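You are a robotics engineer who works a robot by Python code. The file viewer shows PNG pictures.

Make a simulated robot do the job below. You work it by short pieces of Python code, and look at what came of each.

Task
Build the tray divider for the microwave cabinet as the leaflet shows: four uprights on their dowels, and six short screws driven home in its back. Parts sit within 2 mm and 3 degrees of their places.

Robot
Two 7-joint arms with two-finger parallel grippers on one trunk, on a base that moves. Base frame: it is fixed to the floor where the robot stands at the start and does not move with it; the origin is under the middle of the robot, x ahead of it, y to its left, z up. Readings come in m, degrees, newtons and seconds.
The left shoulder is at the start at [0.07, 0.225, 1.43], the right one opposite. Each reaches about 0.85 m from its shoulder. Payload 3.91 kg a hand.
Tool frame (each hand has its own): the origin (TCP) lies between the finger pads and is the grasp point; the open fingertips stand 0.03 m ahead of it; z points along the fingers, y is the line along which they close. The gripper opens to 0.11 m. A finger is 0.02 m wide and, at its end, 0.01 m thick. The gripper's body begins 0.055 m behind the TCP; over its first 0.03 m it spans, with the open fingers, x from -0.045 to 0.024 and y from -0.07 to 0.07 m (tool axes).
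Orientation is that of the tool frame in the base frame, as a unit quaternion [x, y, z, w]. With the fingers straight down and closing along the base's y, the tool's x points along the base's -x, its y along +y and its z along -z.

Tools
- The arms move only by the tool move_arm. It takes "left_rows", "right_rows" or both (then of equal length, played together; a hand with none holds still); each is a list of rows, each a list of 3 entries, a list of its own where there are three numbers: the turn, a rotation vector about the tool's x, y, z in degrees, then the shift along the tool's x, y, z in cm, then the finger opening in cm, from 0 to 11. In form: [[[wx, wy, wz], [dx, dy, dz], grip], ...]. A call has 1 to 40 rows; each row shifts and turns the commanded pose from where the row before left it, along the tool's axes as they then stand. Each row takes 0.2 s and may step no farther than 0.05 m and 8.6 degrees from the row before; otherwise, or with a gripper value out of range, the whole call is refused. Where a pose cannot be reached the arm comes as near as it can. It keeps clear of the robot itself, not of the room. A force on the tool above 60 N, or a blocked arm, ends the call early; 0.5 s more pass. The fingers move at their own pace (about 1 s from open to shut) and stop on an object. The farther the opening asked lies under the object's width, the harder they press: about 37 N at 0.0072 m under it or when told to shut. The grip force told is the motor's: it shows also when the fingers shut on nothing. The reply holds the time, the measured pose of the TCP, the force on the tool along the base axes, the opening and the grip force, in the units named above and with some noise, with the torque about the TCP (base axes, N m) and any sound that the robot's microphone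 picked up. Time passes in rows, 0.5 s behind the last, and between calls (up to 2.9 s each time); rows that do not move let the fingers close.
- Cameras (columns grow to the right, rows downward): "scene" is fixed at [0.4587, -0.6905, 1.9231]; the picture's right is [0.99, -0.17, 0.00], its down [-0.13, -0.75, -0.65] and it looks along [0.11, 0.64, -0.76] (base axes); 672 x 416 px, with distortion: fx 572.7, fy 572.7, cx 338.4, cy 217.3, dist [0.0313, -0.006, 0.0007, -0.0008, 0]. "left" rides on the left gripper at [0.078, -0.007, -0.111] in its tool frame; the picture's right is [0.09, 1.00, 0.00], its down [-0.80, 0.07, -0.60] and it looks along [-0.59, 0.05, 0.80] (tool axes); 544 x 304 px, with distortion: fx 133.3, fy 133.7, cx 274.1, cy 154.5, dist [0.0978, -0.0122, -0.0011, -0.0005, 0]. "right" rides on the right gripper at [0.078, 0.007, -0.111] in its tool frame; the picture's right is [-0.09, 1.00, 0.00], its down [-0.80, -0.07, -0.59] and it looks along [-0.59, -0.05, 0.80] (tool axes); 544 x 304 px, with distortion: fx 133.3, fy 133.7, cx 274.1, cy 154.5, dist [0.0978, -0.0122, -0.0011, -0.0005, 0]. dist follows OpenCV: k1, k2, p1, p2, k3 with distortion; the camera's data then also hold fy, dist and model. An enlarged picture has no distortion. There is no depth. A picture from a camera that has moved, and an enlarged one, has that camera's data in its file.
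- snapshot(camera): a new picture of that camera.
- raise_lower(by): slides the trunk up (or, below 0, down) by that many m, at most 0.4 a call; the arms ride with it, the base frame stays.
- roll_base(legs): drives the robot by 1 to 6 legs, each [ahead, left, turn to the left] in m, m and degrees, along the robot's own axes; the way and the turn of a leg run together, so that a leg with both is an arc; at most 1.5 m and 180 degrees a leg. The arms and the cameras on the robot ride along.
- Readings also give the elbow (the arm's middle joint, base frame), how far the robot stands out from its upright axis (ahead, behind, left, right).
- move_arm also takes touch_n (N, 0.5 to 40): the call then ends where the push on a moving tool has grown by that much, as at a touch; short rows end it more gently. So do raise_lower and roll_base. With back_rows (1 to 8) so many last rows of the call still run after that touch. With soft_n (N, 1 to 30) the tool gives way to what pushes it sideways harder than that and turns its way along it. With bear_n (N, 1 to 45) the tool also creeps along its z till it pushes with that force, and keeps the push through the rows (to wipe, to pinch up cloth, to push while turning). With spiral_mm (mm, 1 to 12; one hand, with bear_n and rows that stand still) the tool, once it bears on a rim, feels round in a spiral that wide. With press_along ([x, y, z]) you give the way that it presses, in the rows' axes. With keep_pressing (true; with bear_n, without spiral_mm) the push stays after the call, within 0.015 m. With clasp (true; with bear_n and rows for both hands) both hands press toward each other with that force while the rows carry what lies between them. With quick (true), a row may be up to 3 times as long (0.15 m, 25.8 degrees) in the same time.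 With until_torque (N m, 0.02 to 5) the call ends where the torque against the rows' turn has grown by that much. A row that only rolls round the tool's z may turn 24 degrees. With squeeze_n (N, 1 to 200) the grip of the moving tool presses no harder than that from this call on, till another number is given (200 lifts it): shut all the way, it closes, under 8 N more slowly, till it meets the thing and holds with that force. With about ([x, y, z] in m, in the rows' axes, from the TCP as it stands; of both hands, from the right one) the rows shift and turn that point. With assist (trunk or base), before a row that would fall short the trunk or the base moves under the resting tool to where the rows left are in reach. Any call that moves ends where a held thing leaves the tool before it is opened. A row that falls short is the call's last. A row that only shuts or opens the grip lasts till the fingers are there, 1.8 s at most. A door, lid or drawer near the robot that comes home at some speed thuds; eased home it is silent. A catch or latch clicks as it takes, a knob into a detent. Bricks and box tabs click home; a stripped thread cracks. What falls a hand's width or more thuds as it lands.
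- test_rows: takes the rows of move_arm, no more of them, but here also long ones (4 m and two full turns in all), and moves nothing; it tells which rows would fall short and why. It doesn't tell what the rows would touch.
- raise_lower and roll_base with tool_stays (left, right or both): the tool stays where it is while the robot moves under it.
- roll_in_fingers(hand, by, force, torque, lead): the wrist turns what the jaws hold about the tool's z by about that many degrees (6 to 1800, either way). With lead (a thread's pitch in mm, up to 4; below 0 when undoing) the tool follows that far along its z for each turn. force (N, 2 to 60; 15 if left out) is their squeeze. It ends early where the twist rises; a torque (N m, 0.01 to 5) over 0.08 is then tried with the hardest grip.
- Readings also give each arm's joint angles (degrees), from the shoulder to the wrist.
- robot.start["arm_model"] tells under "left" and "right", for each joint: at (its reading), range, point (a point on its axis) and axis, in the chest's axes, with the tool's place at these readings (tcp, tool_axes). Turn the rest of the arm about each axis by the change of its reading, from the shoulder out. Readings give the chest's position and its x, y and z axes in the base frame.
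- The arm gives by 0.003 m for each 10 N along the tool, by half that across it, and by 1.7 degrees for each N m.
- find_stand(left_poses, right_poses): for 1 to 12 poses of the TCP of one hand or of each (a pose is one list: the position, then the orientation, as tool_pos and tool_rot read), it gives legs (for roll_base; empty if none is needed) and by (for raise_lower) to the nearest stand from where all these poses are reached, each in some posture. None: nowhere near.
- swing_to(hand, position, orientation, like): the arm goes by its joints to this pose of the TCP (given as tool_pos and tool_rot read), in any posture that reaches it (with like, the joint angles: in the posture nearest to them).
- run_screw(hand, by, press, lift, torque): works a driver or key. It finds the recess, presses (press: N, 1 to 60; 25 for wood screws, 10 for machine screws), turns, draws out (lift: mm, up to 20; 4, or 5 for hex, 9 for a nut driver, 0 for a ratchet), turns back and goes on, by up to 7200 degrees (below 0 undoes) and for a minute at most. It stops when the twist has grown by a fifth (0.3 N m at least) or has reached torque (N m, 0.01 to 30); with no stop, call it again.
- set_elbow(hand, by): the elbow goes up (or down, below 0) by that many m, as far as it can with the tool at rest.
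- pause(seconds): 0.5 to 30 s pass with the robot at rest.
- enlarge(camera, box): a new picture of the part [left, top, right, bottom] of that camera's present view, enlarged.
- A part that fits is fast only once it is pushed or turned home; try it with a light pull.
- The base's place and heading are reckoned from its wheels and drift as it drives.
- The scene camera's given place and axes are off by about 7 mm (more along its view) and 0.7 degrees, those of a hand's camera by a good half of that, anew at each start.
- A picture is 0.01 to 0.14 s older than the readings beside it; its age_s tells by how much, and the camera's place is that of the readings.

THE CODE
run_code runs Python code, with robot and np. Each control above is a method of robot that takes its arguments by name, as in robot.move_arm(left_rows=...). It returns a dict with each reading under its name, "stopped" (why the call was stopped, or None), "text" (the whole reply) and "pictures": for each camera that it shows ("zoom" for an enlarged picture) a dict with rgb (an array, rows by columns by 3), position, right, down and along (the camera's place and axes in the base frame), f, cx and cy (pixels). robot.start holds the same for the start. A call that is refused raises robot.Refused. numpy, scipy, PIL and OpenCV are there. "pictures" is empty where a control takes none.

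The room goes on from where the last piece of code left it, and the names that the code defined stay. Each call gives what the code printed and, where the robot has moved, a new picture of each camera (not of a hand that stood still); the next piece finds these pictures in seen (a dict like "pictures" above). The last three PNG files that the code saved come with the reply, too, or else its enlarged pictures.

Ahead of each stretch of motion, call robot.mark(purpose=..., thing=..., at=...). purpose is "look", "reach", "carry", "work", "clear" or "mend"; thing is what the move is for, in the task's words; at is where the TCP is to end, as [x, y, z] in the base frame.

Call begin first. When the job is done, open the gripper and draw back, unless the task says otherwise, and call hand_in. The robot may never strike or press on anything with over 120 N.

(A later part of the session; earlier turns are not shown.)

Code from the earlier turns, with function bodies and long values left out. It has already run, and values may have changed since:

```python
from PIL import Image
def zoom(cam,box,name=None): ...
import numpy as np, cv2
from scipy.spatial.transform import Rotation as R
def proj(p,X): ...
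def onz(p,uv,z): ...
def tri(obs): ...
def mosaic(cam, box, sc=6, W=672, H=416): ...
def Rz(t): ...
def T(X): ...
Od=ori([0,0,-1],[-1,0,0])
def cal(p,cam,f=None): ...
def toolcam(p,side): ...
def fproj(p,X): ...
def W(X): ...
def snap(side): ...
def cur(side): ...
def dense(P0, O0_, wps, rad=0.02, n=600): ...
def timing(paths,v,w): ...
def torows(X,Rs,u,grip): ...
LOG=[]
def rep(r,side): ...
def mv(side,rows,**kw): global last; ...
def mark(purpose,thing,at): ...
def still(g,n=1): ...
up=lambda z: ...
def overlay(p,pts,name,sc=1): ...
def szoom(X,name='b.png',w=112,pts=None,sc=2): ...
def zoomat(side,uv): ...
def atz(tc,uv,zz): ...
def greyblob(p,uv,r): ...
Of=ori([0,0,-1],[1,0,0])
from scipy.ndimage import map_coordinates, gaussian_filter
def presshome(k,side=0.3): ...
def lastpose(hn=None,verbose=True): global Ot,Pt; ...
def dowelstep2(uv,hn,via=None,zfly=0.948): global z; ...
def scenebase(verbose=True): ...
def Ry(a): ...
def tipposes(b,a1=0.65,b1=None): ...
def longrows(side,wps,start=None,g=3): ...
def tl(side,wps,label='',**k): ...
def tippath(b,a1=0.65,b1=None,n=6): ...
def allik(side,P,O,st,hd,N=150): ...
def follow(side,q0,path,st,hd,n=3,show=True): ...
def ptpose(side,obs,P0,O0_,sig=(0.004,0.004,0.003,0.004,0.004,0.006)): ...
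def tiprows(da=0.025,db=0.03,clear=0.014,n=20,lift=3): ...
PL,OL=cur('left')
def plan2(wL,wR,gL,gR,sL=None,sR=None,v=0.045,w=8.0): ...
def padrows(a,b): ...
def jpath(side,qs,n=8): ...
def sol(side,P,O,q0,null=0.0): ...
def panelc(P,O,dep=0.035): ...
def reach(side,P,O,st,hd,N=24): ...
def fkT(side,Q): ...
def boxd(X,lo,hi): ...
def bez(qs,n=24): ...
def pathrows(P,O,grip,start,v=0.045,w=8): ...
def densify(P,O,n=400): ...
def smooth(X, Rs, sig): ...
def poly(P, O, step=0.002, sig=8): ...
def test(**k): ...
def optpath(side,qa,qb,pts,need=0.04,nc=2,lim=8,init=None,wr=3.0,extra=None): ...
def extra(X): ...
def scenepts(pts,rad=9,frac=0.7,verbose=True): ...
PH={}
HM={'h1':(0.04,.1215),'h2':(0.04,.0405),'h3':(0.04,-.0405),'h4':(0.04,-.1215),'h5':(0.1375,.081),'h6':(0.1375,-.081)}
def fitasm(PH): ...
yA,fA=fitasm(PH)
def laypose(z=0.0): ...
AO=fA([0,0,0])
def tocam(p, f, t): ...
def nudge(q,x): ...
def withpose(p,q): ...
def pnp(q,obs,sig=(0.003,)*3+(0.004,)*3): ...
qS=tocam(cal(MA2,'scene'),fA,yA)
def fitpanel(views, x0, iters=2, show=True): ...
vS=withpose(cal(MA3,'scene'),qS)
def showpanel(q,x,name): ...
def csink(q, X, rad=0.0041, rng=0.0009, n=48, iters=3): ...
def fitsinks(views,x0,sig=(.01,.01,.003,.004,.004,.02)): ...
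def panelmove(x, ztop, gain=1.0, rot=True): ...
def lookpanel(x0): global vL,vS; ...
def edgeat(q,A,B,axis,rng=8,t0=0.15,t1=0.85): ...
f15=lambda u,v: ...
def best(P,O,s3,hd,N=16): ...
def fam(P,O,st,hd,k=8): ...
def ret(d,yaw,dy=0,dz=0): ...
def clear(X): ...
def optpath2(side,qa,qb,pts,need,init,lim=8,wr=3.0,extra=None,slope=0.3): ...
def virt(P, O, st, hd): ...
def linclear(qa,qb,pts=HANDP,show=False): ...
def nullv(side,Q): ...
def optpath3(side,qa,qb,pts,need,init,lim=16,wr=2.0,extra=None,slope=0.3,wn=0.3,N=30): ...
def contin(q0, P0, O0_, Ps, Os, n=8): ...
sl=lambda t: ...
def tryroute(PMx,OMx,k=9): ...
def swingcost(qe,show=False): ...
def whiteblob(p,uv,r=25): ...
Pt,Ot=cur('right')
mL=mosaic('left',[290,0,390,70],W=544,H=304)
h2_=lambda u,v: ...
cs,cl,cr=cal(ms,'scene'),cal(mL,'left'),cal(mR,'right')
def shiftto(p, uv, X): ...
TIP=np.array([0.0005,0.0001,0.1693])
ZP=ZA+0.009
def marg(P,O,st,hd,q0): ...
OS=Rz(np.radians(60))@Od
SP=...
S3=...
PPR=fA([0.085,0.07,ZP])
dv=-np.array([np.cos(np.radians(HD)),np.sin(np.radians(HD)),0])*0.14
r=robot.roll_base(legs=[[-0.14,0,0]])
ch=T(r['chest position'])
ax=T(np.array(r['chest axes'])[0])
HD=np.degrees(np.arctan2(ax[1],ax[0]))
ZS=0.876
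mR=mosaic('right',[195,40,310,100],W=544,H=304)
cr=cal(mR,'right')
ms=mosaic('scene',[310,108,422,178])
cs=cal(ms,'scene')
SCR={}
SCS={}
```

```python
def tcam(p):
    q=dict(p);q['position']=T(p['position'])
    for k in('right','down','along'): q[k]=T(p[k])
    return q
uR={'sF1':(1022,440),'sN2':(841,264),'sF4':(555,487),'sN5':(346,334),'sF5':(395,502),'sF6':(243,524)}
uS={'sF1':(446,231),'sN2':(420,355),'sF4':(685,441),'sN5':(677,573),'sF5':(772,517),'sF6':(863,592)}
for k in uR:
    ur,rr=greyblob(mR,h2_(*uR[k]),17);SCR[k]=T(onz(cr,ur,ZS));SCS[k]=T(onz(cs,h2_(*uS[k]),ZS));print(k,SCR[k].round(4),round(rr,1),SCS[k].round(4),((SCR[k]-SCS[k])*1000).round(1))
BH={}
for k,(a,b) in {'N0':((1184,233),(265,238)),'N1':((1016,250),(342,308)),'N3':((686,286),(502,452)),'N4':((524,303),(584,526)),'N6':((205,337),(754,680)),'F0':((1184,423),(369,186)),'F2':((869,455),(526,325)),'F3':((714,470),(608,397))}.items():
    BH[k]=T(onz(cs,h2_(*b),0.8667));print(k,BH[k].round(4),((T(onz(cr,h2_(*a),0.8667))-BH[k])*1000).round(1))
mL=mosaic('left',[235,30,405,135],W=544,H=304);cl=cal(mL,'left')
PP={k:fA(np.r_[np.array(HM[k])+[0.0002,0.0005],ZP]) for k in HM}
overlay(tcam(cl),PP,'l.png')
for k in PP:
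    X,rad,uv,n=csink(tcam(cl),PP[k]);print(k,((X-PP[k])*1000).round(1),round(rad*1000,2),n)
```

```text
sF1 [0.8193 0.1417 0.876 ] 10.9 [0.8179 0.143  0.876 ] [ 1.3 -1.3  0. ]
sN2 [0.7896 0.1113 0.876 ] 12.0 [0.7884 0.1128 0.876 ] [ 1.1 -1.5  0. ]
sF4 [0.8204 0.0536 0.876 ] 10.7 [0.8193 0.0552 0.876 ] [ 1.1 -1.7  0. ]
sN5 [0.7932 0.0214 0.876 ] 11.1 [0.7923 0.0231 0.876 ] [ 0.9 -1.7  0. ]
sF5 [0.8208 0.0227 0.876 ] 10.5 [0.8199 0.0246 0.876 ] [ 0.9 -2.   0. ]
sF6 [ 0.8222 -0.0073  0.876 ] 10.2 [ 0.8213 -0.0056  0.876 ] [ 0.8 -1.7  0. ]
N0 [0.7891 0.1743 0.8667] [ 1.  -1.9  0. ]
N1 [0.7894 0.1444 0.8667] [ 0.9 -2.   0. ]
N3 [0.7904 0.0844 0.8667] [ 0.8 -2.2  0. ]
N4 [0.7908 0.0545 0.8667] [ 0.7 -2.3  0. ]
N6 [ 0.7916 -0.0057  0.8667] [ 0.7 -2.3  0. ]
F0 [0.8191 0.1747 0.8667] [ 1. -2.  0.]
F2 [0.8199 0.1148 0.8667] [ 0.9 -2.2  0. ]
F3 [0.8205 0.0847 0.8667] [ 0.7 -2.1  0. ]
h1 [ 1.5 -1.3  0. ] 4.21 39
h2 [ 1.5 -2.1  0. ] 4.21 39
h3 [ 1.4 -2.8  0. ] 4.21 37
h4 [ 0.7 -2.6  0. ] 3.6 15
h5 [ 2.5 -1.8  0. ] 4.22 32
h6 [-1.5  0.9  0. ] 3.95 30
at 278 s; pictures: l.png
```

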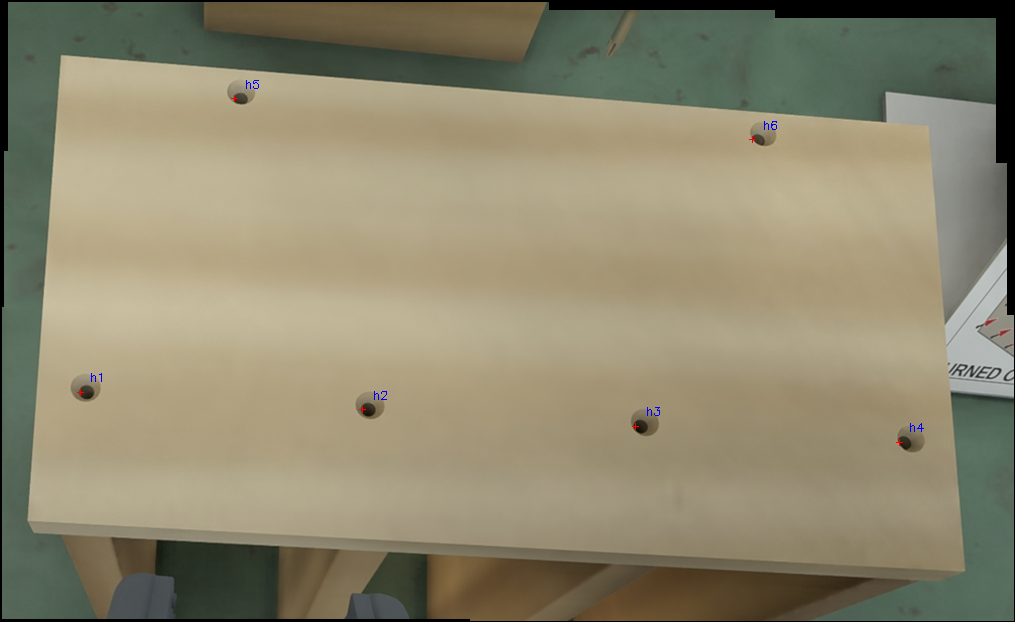

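```python
OFF=np.array([0.001,-0.002,0])
def tipto(X,O): return np.array(X)-O@TIP
OLP=Rz(np.radians(-25))@Ry(-50)@Of;print(OLP.round(2))
PPR=fA([0.088,0.05,ZP])+np.array([0.0015,-0.002,0])
PLh=PPR-OLP[:,2]*0.03+up(0.0065+0.008)
sR=cur('right');sL=cur('left');Ps=tipto(SCR['sF4']+up(0.008),OS)
paR=dense(*sR,[(Ps+up(0.03),OS,0.02),(Ps,OS)]);paL=dense(*sL,[(PLh+np.array([-0.02,0.003,0.03]),OLP,0.03),(PLh,OLP)])
rr=torows(*paR,timing([paR],0.022,8),0);rl=torows(*paL,timing([paL],0.022,6),0)
rl,rr=padrows(rl+still(0,1),rr+still(0,1))
t=robot.test_rows(left_rows=rl,right_rows=rr)['text'];print(len(rr),t)
if t.startswith('every'):
    mark('reach','screw',Ps);r=robot.move_arm(left_rows=rl,right_rows=rr);last=r;rep(r,'left');rep(r,'right')
def headview(k,name='a.png'):
    Pt,Ot=cur('right');z=zoom('right',[229,72,319.67,122.67]);tc=toolcam(z,'right');Xt=(SCR[k]-Pt)@Ot
    uv,rr=greyblob(z,fproj(tc,Xt[None])[0],24);X=atz(tc,uv,Xt[2])
    overlay(tc,{'tip':TIP,'s':Xt,'axis':np.r_[TIP[:2],Xt[2]]},name,2);print(k,'seen in tool',(X*1000).round(2),'r',round(rr,1),'expected',(Xt*1000).round(1));return X,Pt,Ot
X,Pt,Ot=headview('sF4')
p=szoom(SCS['sF4']+up(0.01),'b.png',pts={'tip':W(Pt+Ot@TIP-OFF)})
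```

```text
[[ 0.58 -0.42  0.69]
 [-0.27 -0.91 -0.32]
 [ 0.77  0.   -0.64]]
12 every row is in reach
left stopped None | pos [0.6295 0.2661 1.0859] F [ 0.4 -0.4 -0.6] M [ 0.   -0.01 -0.01] w 0.0 29.2 q [10.3, 10.2, -28.7, 102.7, -39.2, -47.7, -152.0] trunk 0.014
    ["left joints allow a turn about the tool's z of: [110.0, -50.0]", "right joints allow a turn about the tool's z of: [100.0, -270.0]"]
right stopped None | pos [0.8235 0.0546 1.0524] F [ 0.  -0.1 -3.7] M [ 0.   -0.01  0.  ] w 0.0419 36.7 q [92.0, 33.0, -122.4, 57.3, -63.4, 17.9, 81.8] trunk 0.014
    ["left joints allow a turn about the tool's z of: [110.0, -50.0]", "right joints allow a turn about the tool's z of: [100.0, -270.0]"]
sF4 seen in tool [  2.19   2.87 175.23] r 10.8 expected [  2.5   0.3 175.2]
at 282 s; pictures: scene, right, left, a.png, b.png
```

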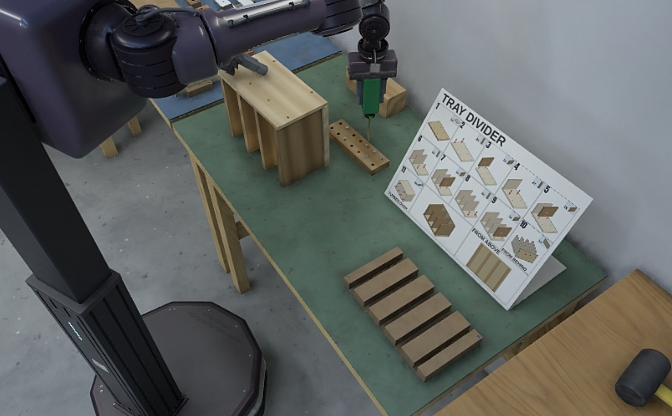

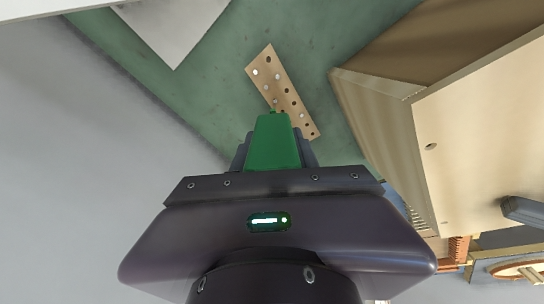

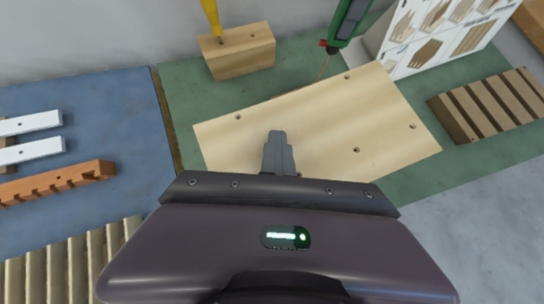

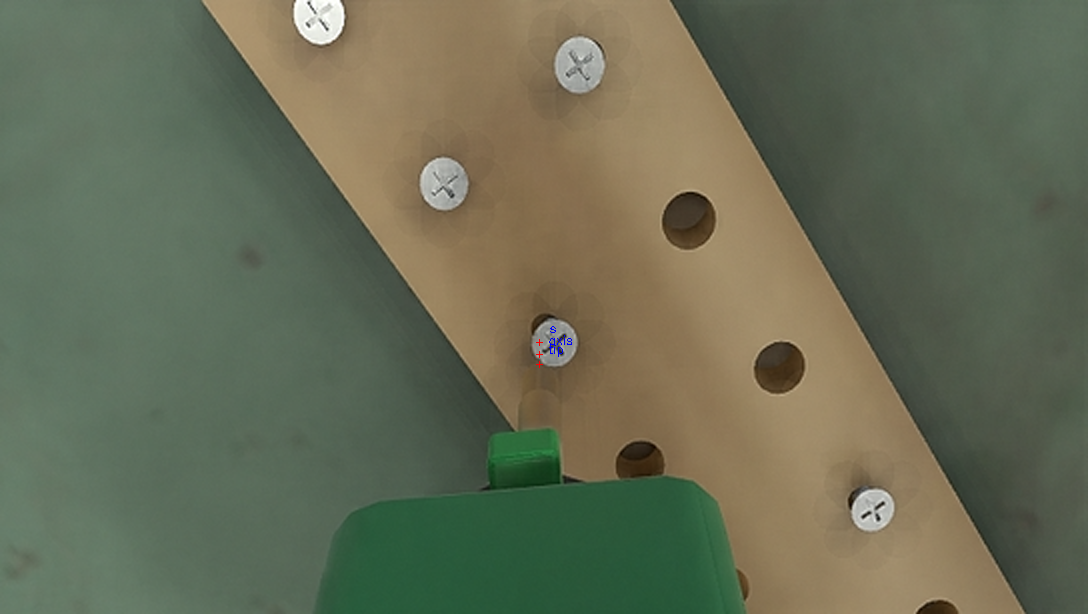

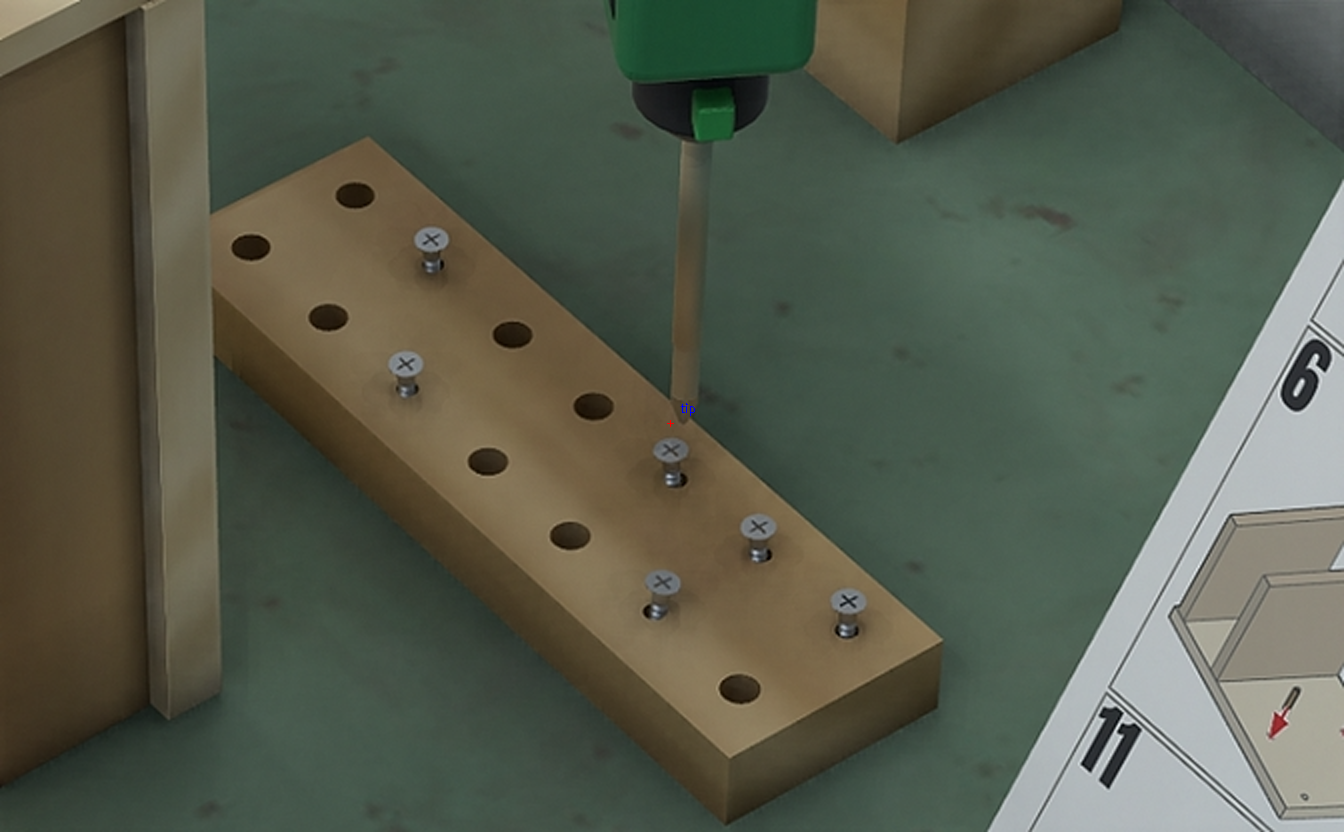

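```python
d=(X-TIP)*0.95
r=mv('right',[[[0,0,0],[d[0]*100,d[1]*100,0],0]]+still(0,2))
X,Pt,Ot=headview('sF4')
PL,OL=cur('left');fw=OL[:,2].copy();fw[2]=0;fw/=np.linalg.norm(fw)
pa_=OL.T@(np.cos(np.radians(13))*up(-1.0)+np.sin(np.radians(13))*fw)
mark('work','back panel',PL-up(0.008))
r=mv('left',[[[0,0,0],(OL.T@up(-0.25)).round(4).tolist(),0]]*2+still(0,6),bear_n=14,press_along=pa_.round(4).tolist(),keep_pressing=True)
print(T(r['left_mean force']).round(1))
def scenepanel(ks=('h3','h4','h6')):
    global vS
    vS=withpose(cal(mosaic('scene',[210,40,345,150]),'scene'),qS)
    for k in ks:
        X,rad,uv,n=csink(vS,np.r_[HM[k],0.0098]);print(k,((X-np.r_[HM[k],0])[:2]*1000).round(2),round(rad*1000,2),n,end=' | ')
    print()
scenepanel();Image.fromarray(vS['rgb']).save('m.png')
```

```text
right stopped None | pos [0.8197 0.0539 1.0522] F [ 0.4 -0.4 -3. ] M [-0.    0.01  0.  ] w 0.0419 36.6 q [92.2, 33.7, -122.1, 58.8, -63.5, 17.2, 82.3] trunk 0.014
    ["right joints allow a turn about the tool's z of: [100.0, -270.0]"]
Traceback (most recent call last):
  File "code171", line 3, in <module>
    X,Pt,Ot=headview('sF4')
            ~~~~~~~~^^^^^^^
  File "code170", line 15, in headview
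    uv,rr=greyblob(z,fproj(tc,Xt[None])[0],24);X=atz(tc,uv,Xt[2])
          ~~~~~~~~^^^^^^^^^^^^^^^^^^^^^^^^^^^^
  File "code34", line 13, in greyblob
    mo=cv2.moments(mm,True);return np.array([u0+mo['m10']/mo['m00'],v0+mo['m01']/mo['m00']]),np.sqrt(mo['m00']/np.pi)
                                                ~~~~~~~~~^~~~~~~~~~
ZeroDivisionError: float division by zero
at 282 s; pictures: scene, right, 1538_zoom.png
```

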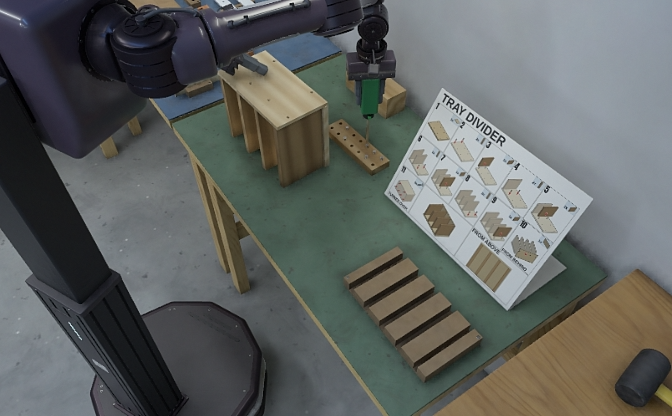

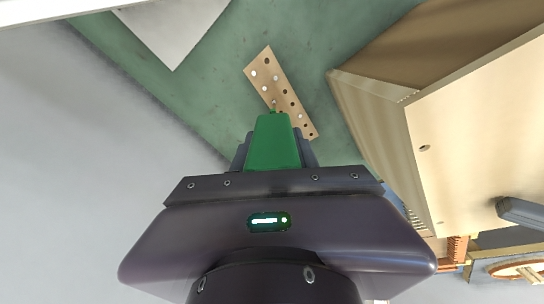

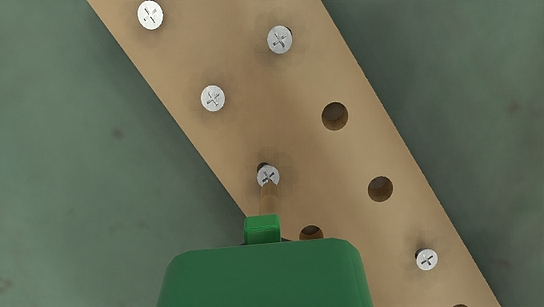

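```python
def discfit(z,tc,Xt,rad=0.0036,span=0.005):
    w=z['rgb'].astype(np.float32);m=np.clip((w[...,2]/np.maximum(w[...,0],1)-0.78)/0.14,0,1)*(w[...,1]<1.15*w[...,0])*np.clip((w.mean(2)-60)/40,0,1);m=gaussian_filter(m,0.8)
    an=np.linspace(-2.2,2.2,30);D_=np.c_[np.cos(an),np.sin(an),0*an]
    def sc(c):
        f=lambda r_:map_coordinates(m,fproj(tc,c+D_*r_).T[::-1],order=1).mean()
        return f(rad-0.0003)+f(rad-0.0008)-f(rad+0.0003)-f(rad+0.0008)
    X=np.array(Xt,float)
    for st,n in ((0.0005,int(span/0.0005)),(0.0001,5)): X=max([X+np.array([i,j,0])*st for i in range(-n,n+1) for j in range(-n,n+1)],key=sc)
    return X,sc(X)
def headview(k,name='a.png'):
    Pt,Ot=cur('right');z=zoom('right',[229,72,319.67,122.67]);tc=toolcam(z,'right');Xt=(SCR[k]-Pt)@Ot
    X,s=discfit(z,tc,Xt)
    overlay(tc,{' ':X,'':np.r_[TIP[:2],Xt[2]]},name,2);print(k,'head minus tip, mm',((X-TIP)*1000).round(2),'score',round(s,2),'expected',((Xt-TIP)*1000).round(1));return X,Pt,Ot
X,Pt,Ot=headview('sF4')
PL,OL=cur('left');fw=OL[:,2].copy();fw[2]=0;fw/=np.linalg.norm(fw)
pa_=OL.T@(np.cos(np.radians(13))*up(-1.0)+np.sin(np.radians(13))*fw)
mark('work','back panel',PL-up(0.008))
r=mv('left',[[[0,0,0],(OL.T@up(-0.25)).round(4).tolist(),0]]*2+still(0,6),bear_n=14,press_along=pa_.round(4).tolist(),keep_pressing=True)
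print(T(r['left_mean force']).round(1))
def scenepanel(ks=('h3','h4','h6')):
    global vS
    vS=withpose(cal(mosaic('scene',[210,40,345,150]),'scene'),qS)
    for k in ks:
        X,rad,uv,n=csink(vS,np.r_[HM[k],0.0098]);print(k,((X-np.r_[HM[k],0])[:2]*1000).round(2),round(rad*1000,2),n,end=' | ')
    print()
scenepanel();Image.fromarray(vS['rgb']).save('m.png')
```

```text
sF4 head minus tip, mm [ 0.14 -0.59  6.82] score 1.54 expected [ 0.3 -3.4  6.8]
left stopped None | pos [0.6316 0.2661 1.0858] F [ 0.4  0.9 13.9] M [-0.08 -0.21 -0.02] w 0.0 28.6 q [10.4, 10.8, -29.5, 102.1, -37.2, -45.9, -152.9] trunk 0.014
    ["left joints allow a turn about the tool's z of: [110.0, -50.0]"]
[ 0.2 -0.1 15.4]
h3 [0.08 0.77] 4.16 38 | h4 [0.15 0.98] 4.11 38 | h6 [-0.14  0.69] 4.14 38 |
at 284 s; pictures: scene, a.png, m.png
```

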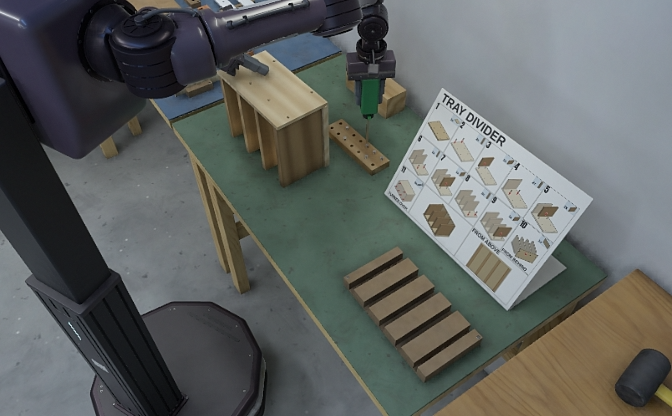

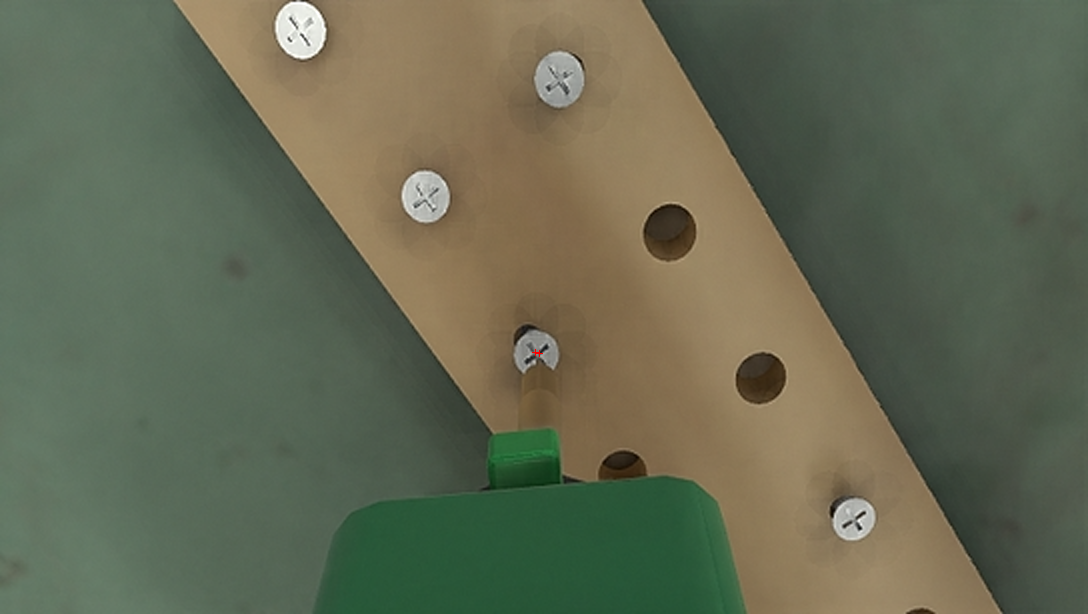

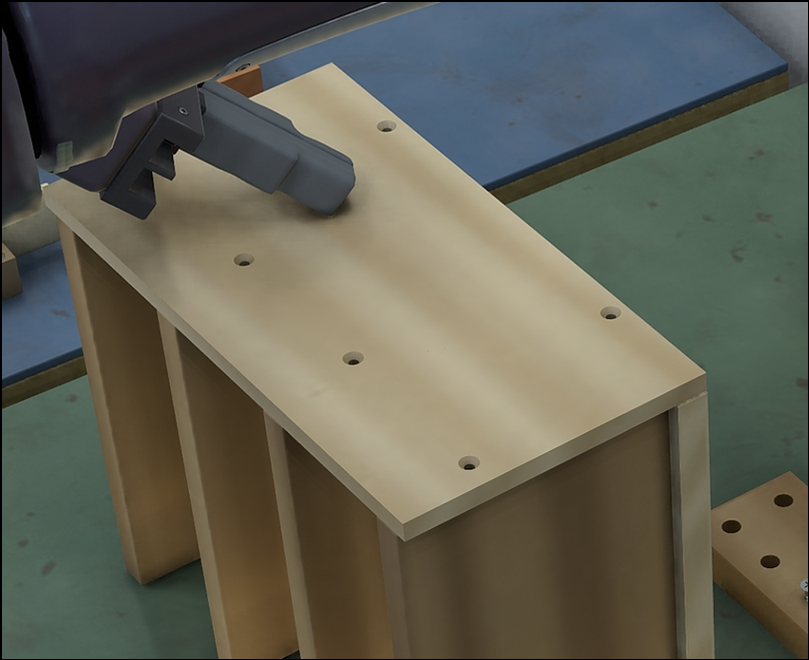

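```python
mark('reach','screw',Pt+up(0.01))
r=robot.run_screw(hand='right',by=360,press=6,lift=20);last=r;LOG.append(r);rep(r,'right');rep(r,'left');print(r['time'])
Pt,Ot=cur('right');print(Pt,np.degrees(R.from_matrix(Ot@OS.T).as_rotvec()).round(2))
z=zoom('right',[229,72,319.67,122.67]);overlay(toolcam(z,'right'),{},'a.png',2)
p=szoom(SCS['sF4']+up(0.02),'b.png')
```

```text
right stopped None | pos [0.819  0.0548 1.0612] F [-0.   1.1 -2.9] M [-0.01 -0.03 -0.02] w 0.0419 37.8 q [92.6, 33.9, -120.7, 58.9, -65.3, 16.5, 81.7] trunk 0.013
    ['turned: 0.0']
left stopped None | pos [0.6307 0.2672 1.0847] F [ 0.4  0.3 13.7] M [-0.1  -0.22  0.  ] w 0.0 28.7 q [10.4, 10.9, -29.5, 102.2, -37.3, -45.9, -152.8] trunk 0.013
    ['turned: 0.0']
310.9
[0.81857042 0.055734   1.06342227] [0.12 0.01 0.03]
at 311 s; pictures: scene, right, a.png, b.png
```

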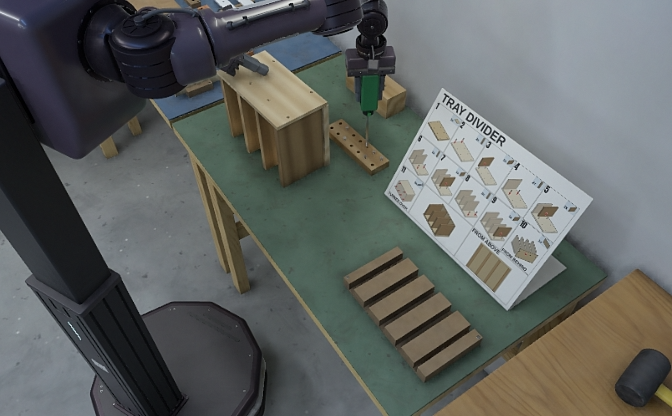

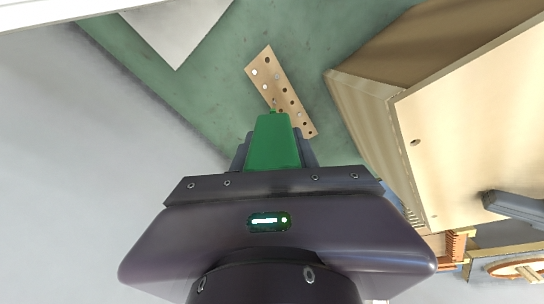

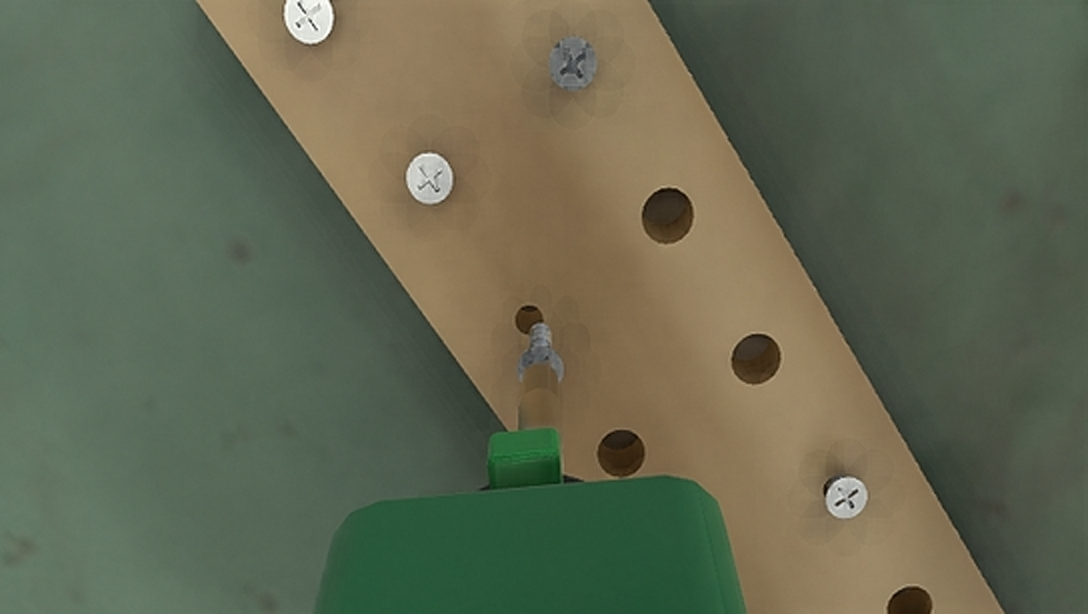

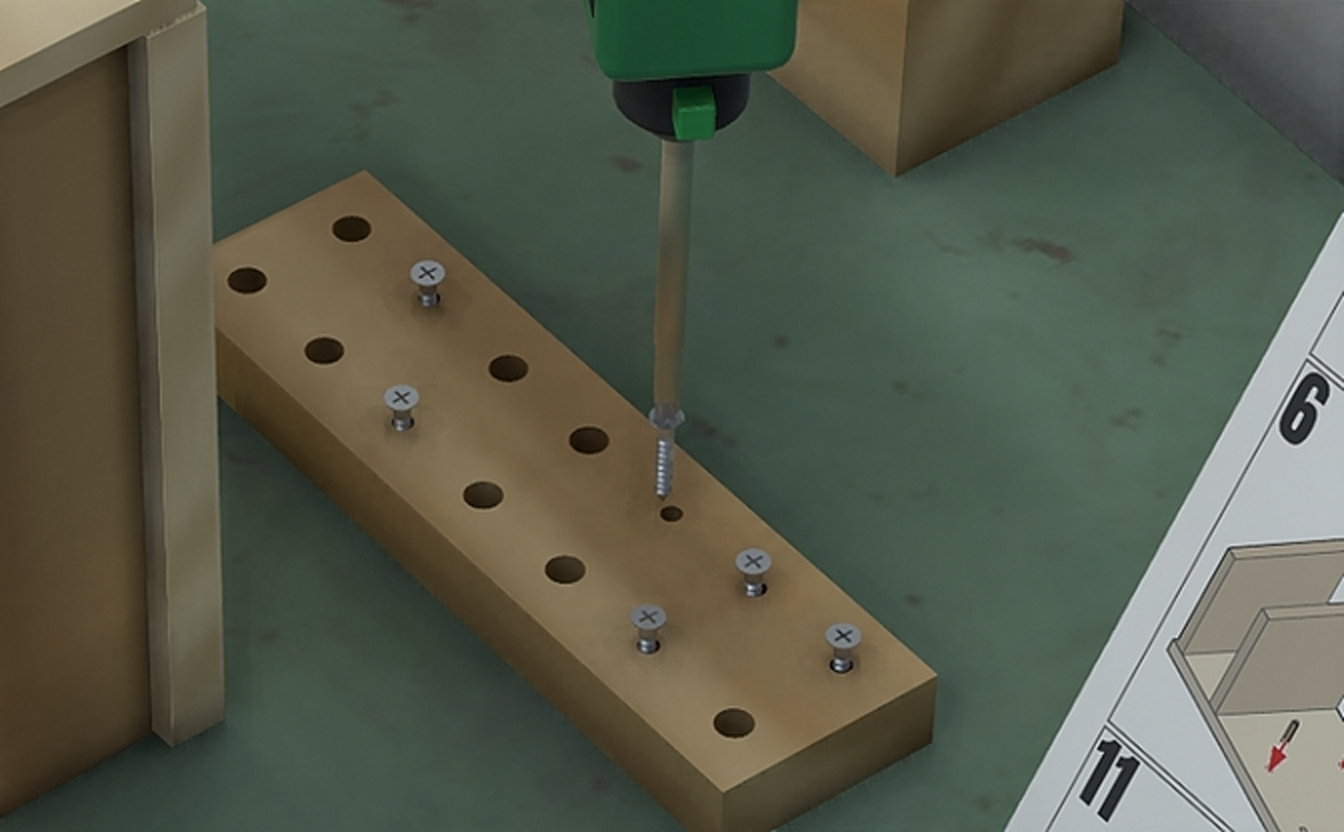

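```python
STIP=np.array([0.0005,0.0001,0.191])
OFFH=np.array([-0.001,-0.001,0])
def tohole(k,hover=0.007):
    Pt,Ot=cur('right');Ph=PP[k]+OFFH+up(hover)-OS@STIP
    zt=1.275;d=Ph-Pt;d[2]=0;u=d/np.linalg.norm(d);a_edge=0.735
    P1=Pt.copy();P1[2]=zt-0.10;P2=Pt+d*min(0.8,(Pt[0]-a_edge-0.005)/max(Pt[0]-Ph[0],1e-3));P2[2]=zt;P3=Ph-u*0.012;P3[2]=zt
    P1[:2]+=(P2[:2]-Pt[:2])*0.15
    pa=dense(Pt,Ot,[(P1,None,0.05),(P2,OS,0.04),(P3,OS,0.015),(Ph,OS)])
    Xt=pa[0]+pa[1].apply(STIP);print('tip clearance',boxd((Xt-AO)@Rz(yA),(0,-0.135,0.8),(0.145,0.135,ZP))[:-40].min().round(4),boxd((Xt-AO)@Rz(yA),(0,-0.135,0.8),(0.145,0.135,ZP))[:300].min().round(4))
    rows=torows(*pa,timing([pa],0.03,8),0)+still(0,2)
    t=robot.test_rows(right_rows=rows)['text'];print(len(rows),t)
    if not t.startswith('every'): raise Exception('not in reach')
    mark('carry','screw',Ph);return mv('right',rows)
r=tohole('h4');print(T(r['left_wrist_force']))
Pt,Ot=cur('right');print(Pt,np.degrees(R.from_matrix(Ot@OS.T).as_rotvec()).round(2))
z=zoom('right',[229,72,319.67,122.67]);overlay(toolcam(z,'right'),{'':(PP['h4']+OFFH-Pt)@Ot,' ':STIP},'a.png',2)
p=szoom(PP['h4']+up(0.015),'b.png')
uv=proj(cal(snap('left'),'left'),W(PP['h4']+up(0.012)));zl=zoomat('left',uv);overlay(zl,{},'l.png',2)
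```

```text
tip clearance 0.026 0.0533
16 every row is in reach
right stopped None | pos [0.6062 0.0844 1.2522] F [ 0.5  0.2 -3.3] M [ 0.    0.01 -0.01] w 0.0419 37.6 q [132.7, 47.7, -123.9, 120.8, -75.4, 23.2, 121.4] trunk 0.013
    ["right joints allow a turn about the tool's z of: [50.0, -300.0]"]
[ 0.08520285  0.18094329 13.9       ]
[0.60514553 0.0836548  1.25205738] [0.11 0.09 0.07]
at 315 s; pictures: scene, right, a.png, b.png, l.png
```

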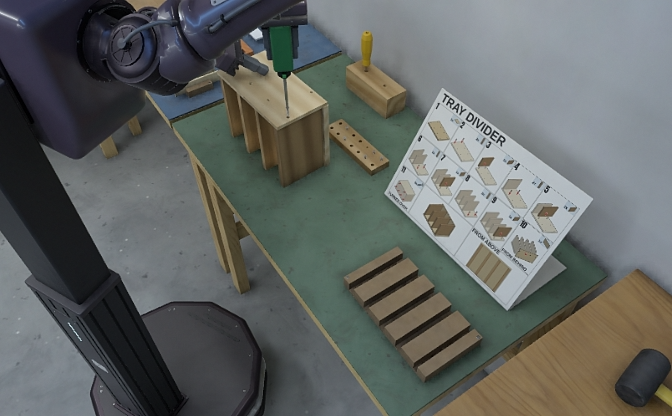

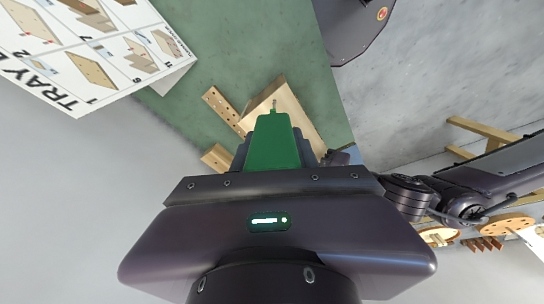

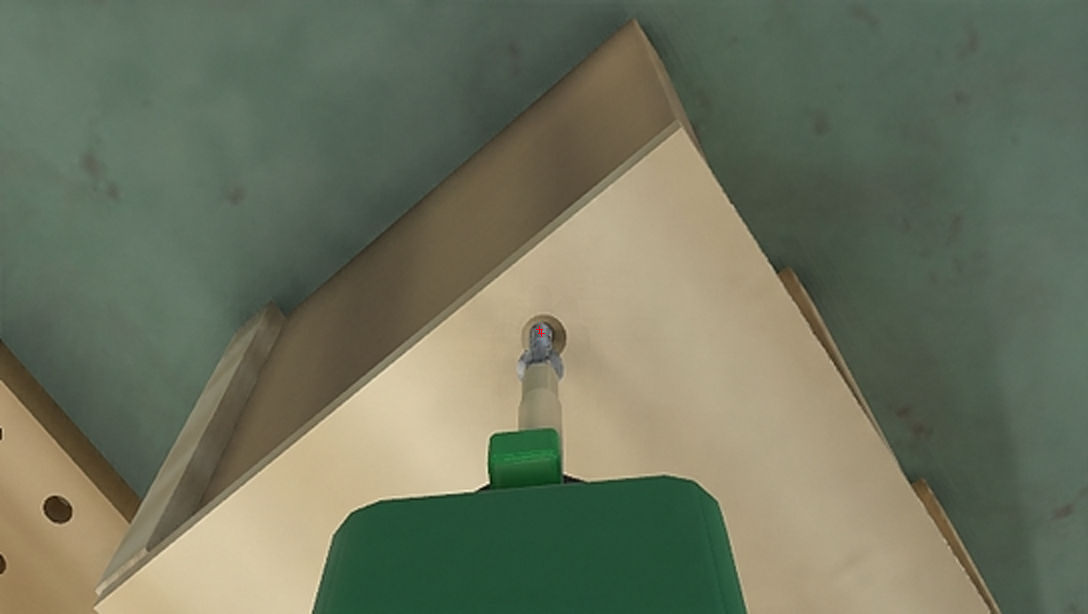

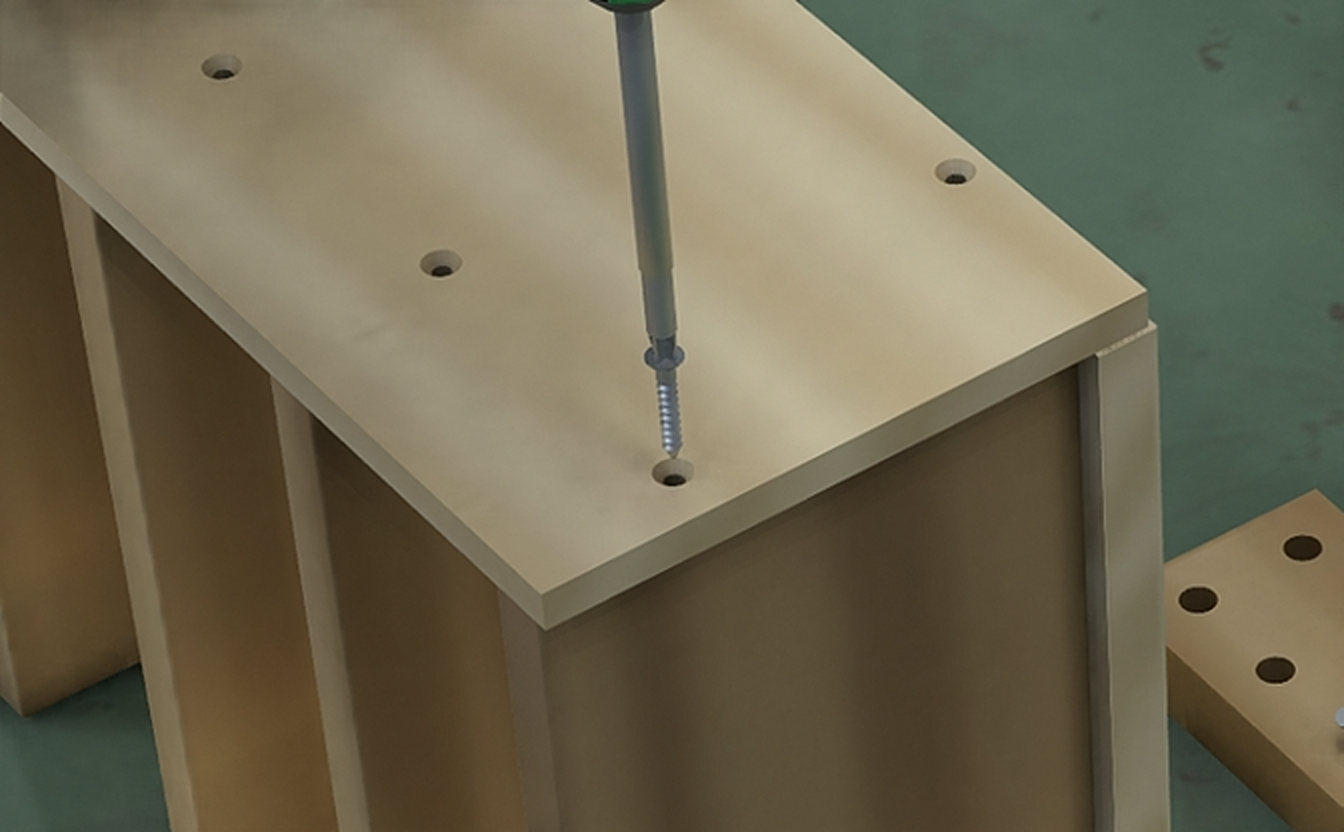

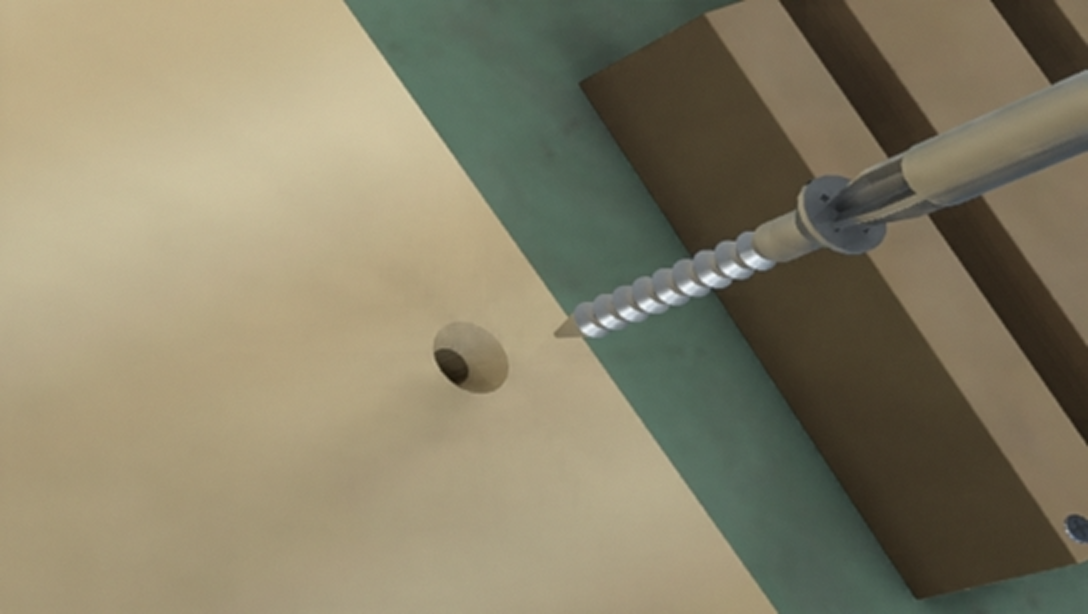

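```python
cS,cL=tcam(cal(p,'scene')),tcam(cal(zl,'left'));H=PP['h4']
X,e=tri([(shiftto(cS,h2_(673,472),H),h2_(674,461)),(shiftto(cL,h2_(471,357),H),h2_(554,336))]);print('tip minus hole mm',((X-H)*1000).round(2),np.round(e,4))
Xh,e=tri([(shiftto(cS,h2_(673,472),H),h2_(664,356)),(shiftto(cL,h2_(471,357),H),h2_(843,213))]);print('head minus hole mm',((Xh-H)*1000).round(2),np.round(e,4))
print('in tool axes: hole minus tip',((H-X)@Ot*1000).round(2))
tc=toolcam(z,'right');zz=(ZP-Pt[2])/Ot[2,2];print(zz,(atz(tc,h2_(544,337),zz)*1000).round(2))
```

```text
tip minus hole mm [-1.32 -3.18  5.57] [0. 0.]
head minus hole mm [-1.22 -3.04 31.11] [0. 0.]
in tool axes: hole minus tip [-3.41  0.43  5.58]
0.1963435957647427 [ -2.29   0.79 196.34]
at 315 s; pictures: none, as the robot has not moved
```

```python
r=mv('right',[[[0,0,0],[-0.30,0.05,0],0]]+still(0,2))
def holeview(k,left=True):
    Pt,Ot=cur('right');z=zoom('right',[229,72,319.67,122.67]);tc=toolcam(z,'right');Xt=(PP[k]+OFFH-Pt)@Ot
    im=gaussian_filter(z['rgb'].astype(np.float32).mean(2),0.7);an=np.r_[np.linspace(-2.3,-0.5,14),np.linspace(0.5,2.3,14),np.linspace(-.4,.4,5)];D_=np.c_[np.cos(an),np.sin(an),0*an]
    def sc(c):
        f=lambda r_:map_coordinates(im,fproj(tc,c+D_*r_).T[::-1],order=1)
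        return np.clip(f(0.0046)-f(0.0037),-25,25).mean()
    X=Xt.copy()
    for st,n in ((0.0005,12),(0.0001,5)): X=max([X+np.array([i,j,0])*st for i in range(-n,n+1) for j in range(-n,n+1)],key=sc)
    overlay(tc,{'':X,' ':np.r_[STIP[:2],X[2]]},'a.png',2);print(k,'hole minus point, mm',((X-STIP)*1000).round(2),'score',round(sc(X),1),'expected',((Xt-STIP)*1000).round(1))
    global zS,zL
    zS=szoom(PP[k]+up(0.015),'b.png')
    if left:
        uv=proj(cal(snap('left'),'left'),W(PP[k]+up(0.012)));zL=zoomat('left',uv);overlay(zL,{},'l.png',2)
    return X,Pt,Ot
X,Pt,Ot=holeview('h4')
```

```text
right stopped None | pos [0.6061 0.0872 1.2521] F [-0.5  0.  -2.4] M [-0.04 -0.01 -0.01] w 0.0419 36.7 q [132.5, 47.3, -123.8, 120.4, -75.3, 23.3, 121.5] trunk 0.013
    ["right joints allow a turn about the tool's z of: [50.0, -300.0]"]
h4 hole minus point, mm [-1.2   0.1   7.37] score 25.0 expected [ 0.8 -1.   7.4]
at 316 s; pictures: scene, a.png, b.png, l.png
```

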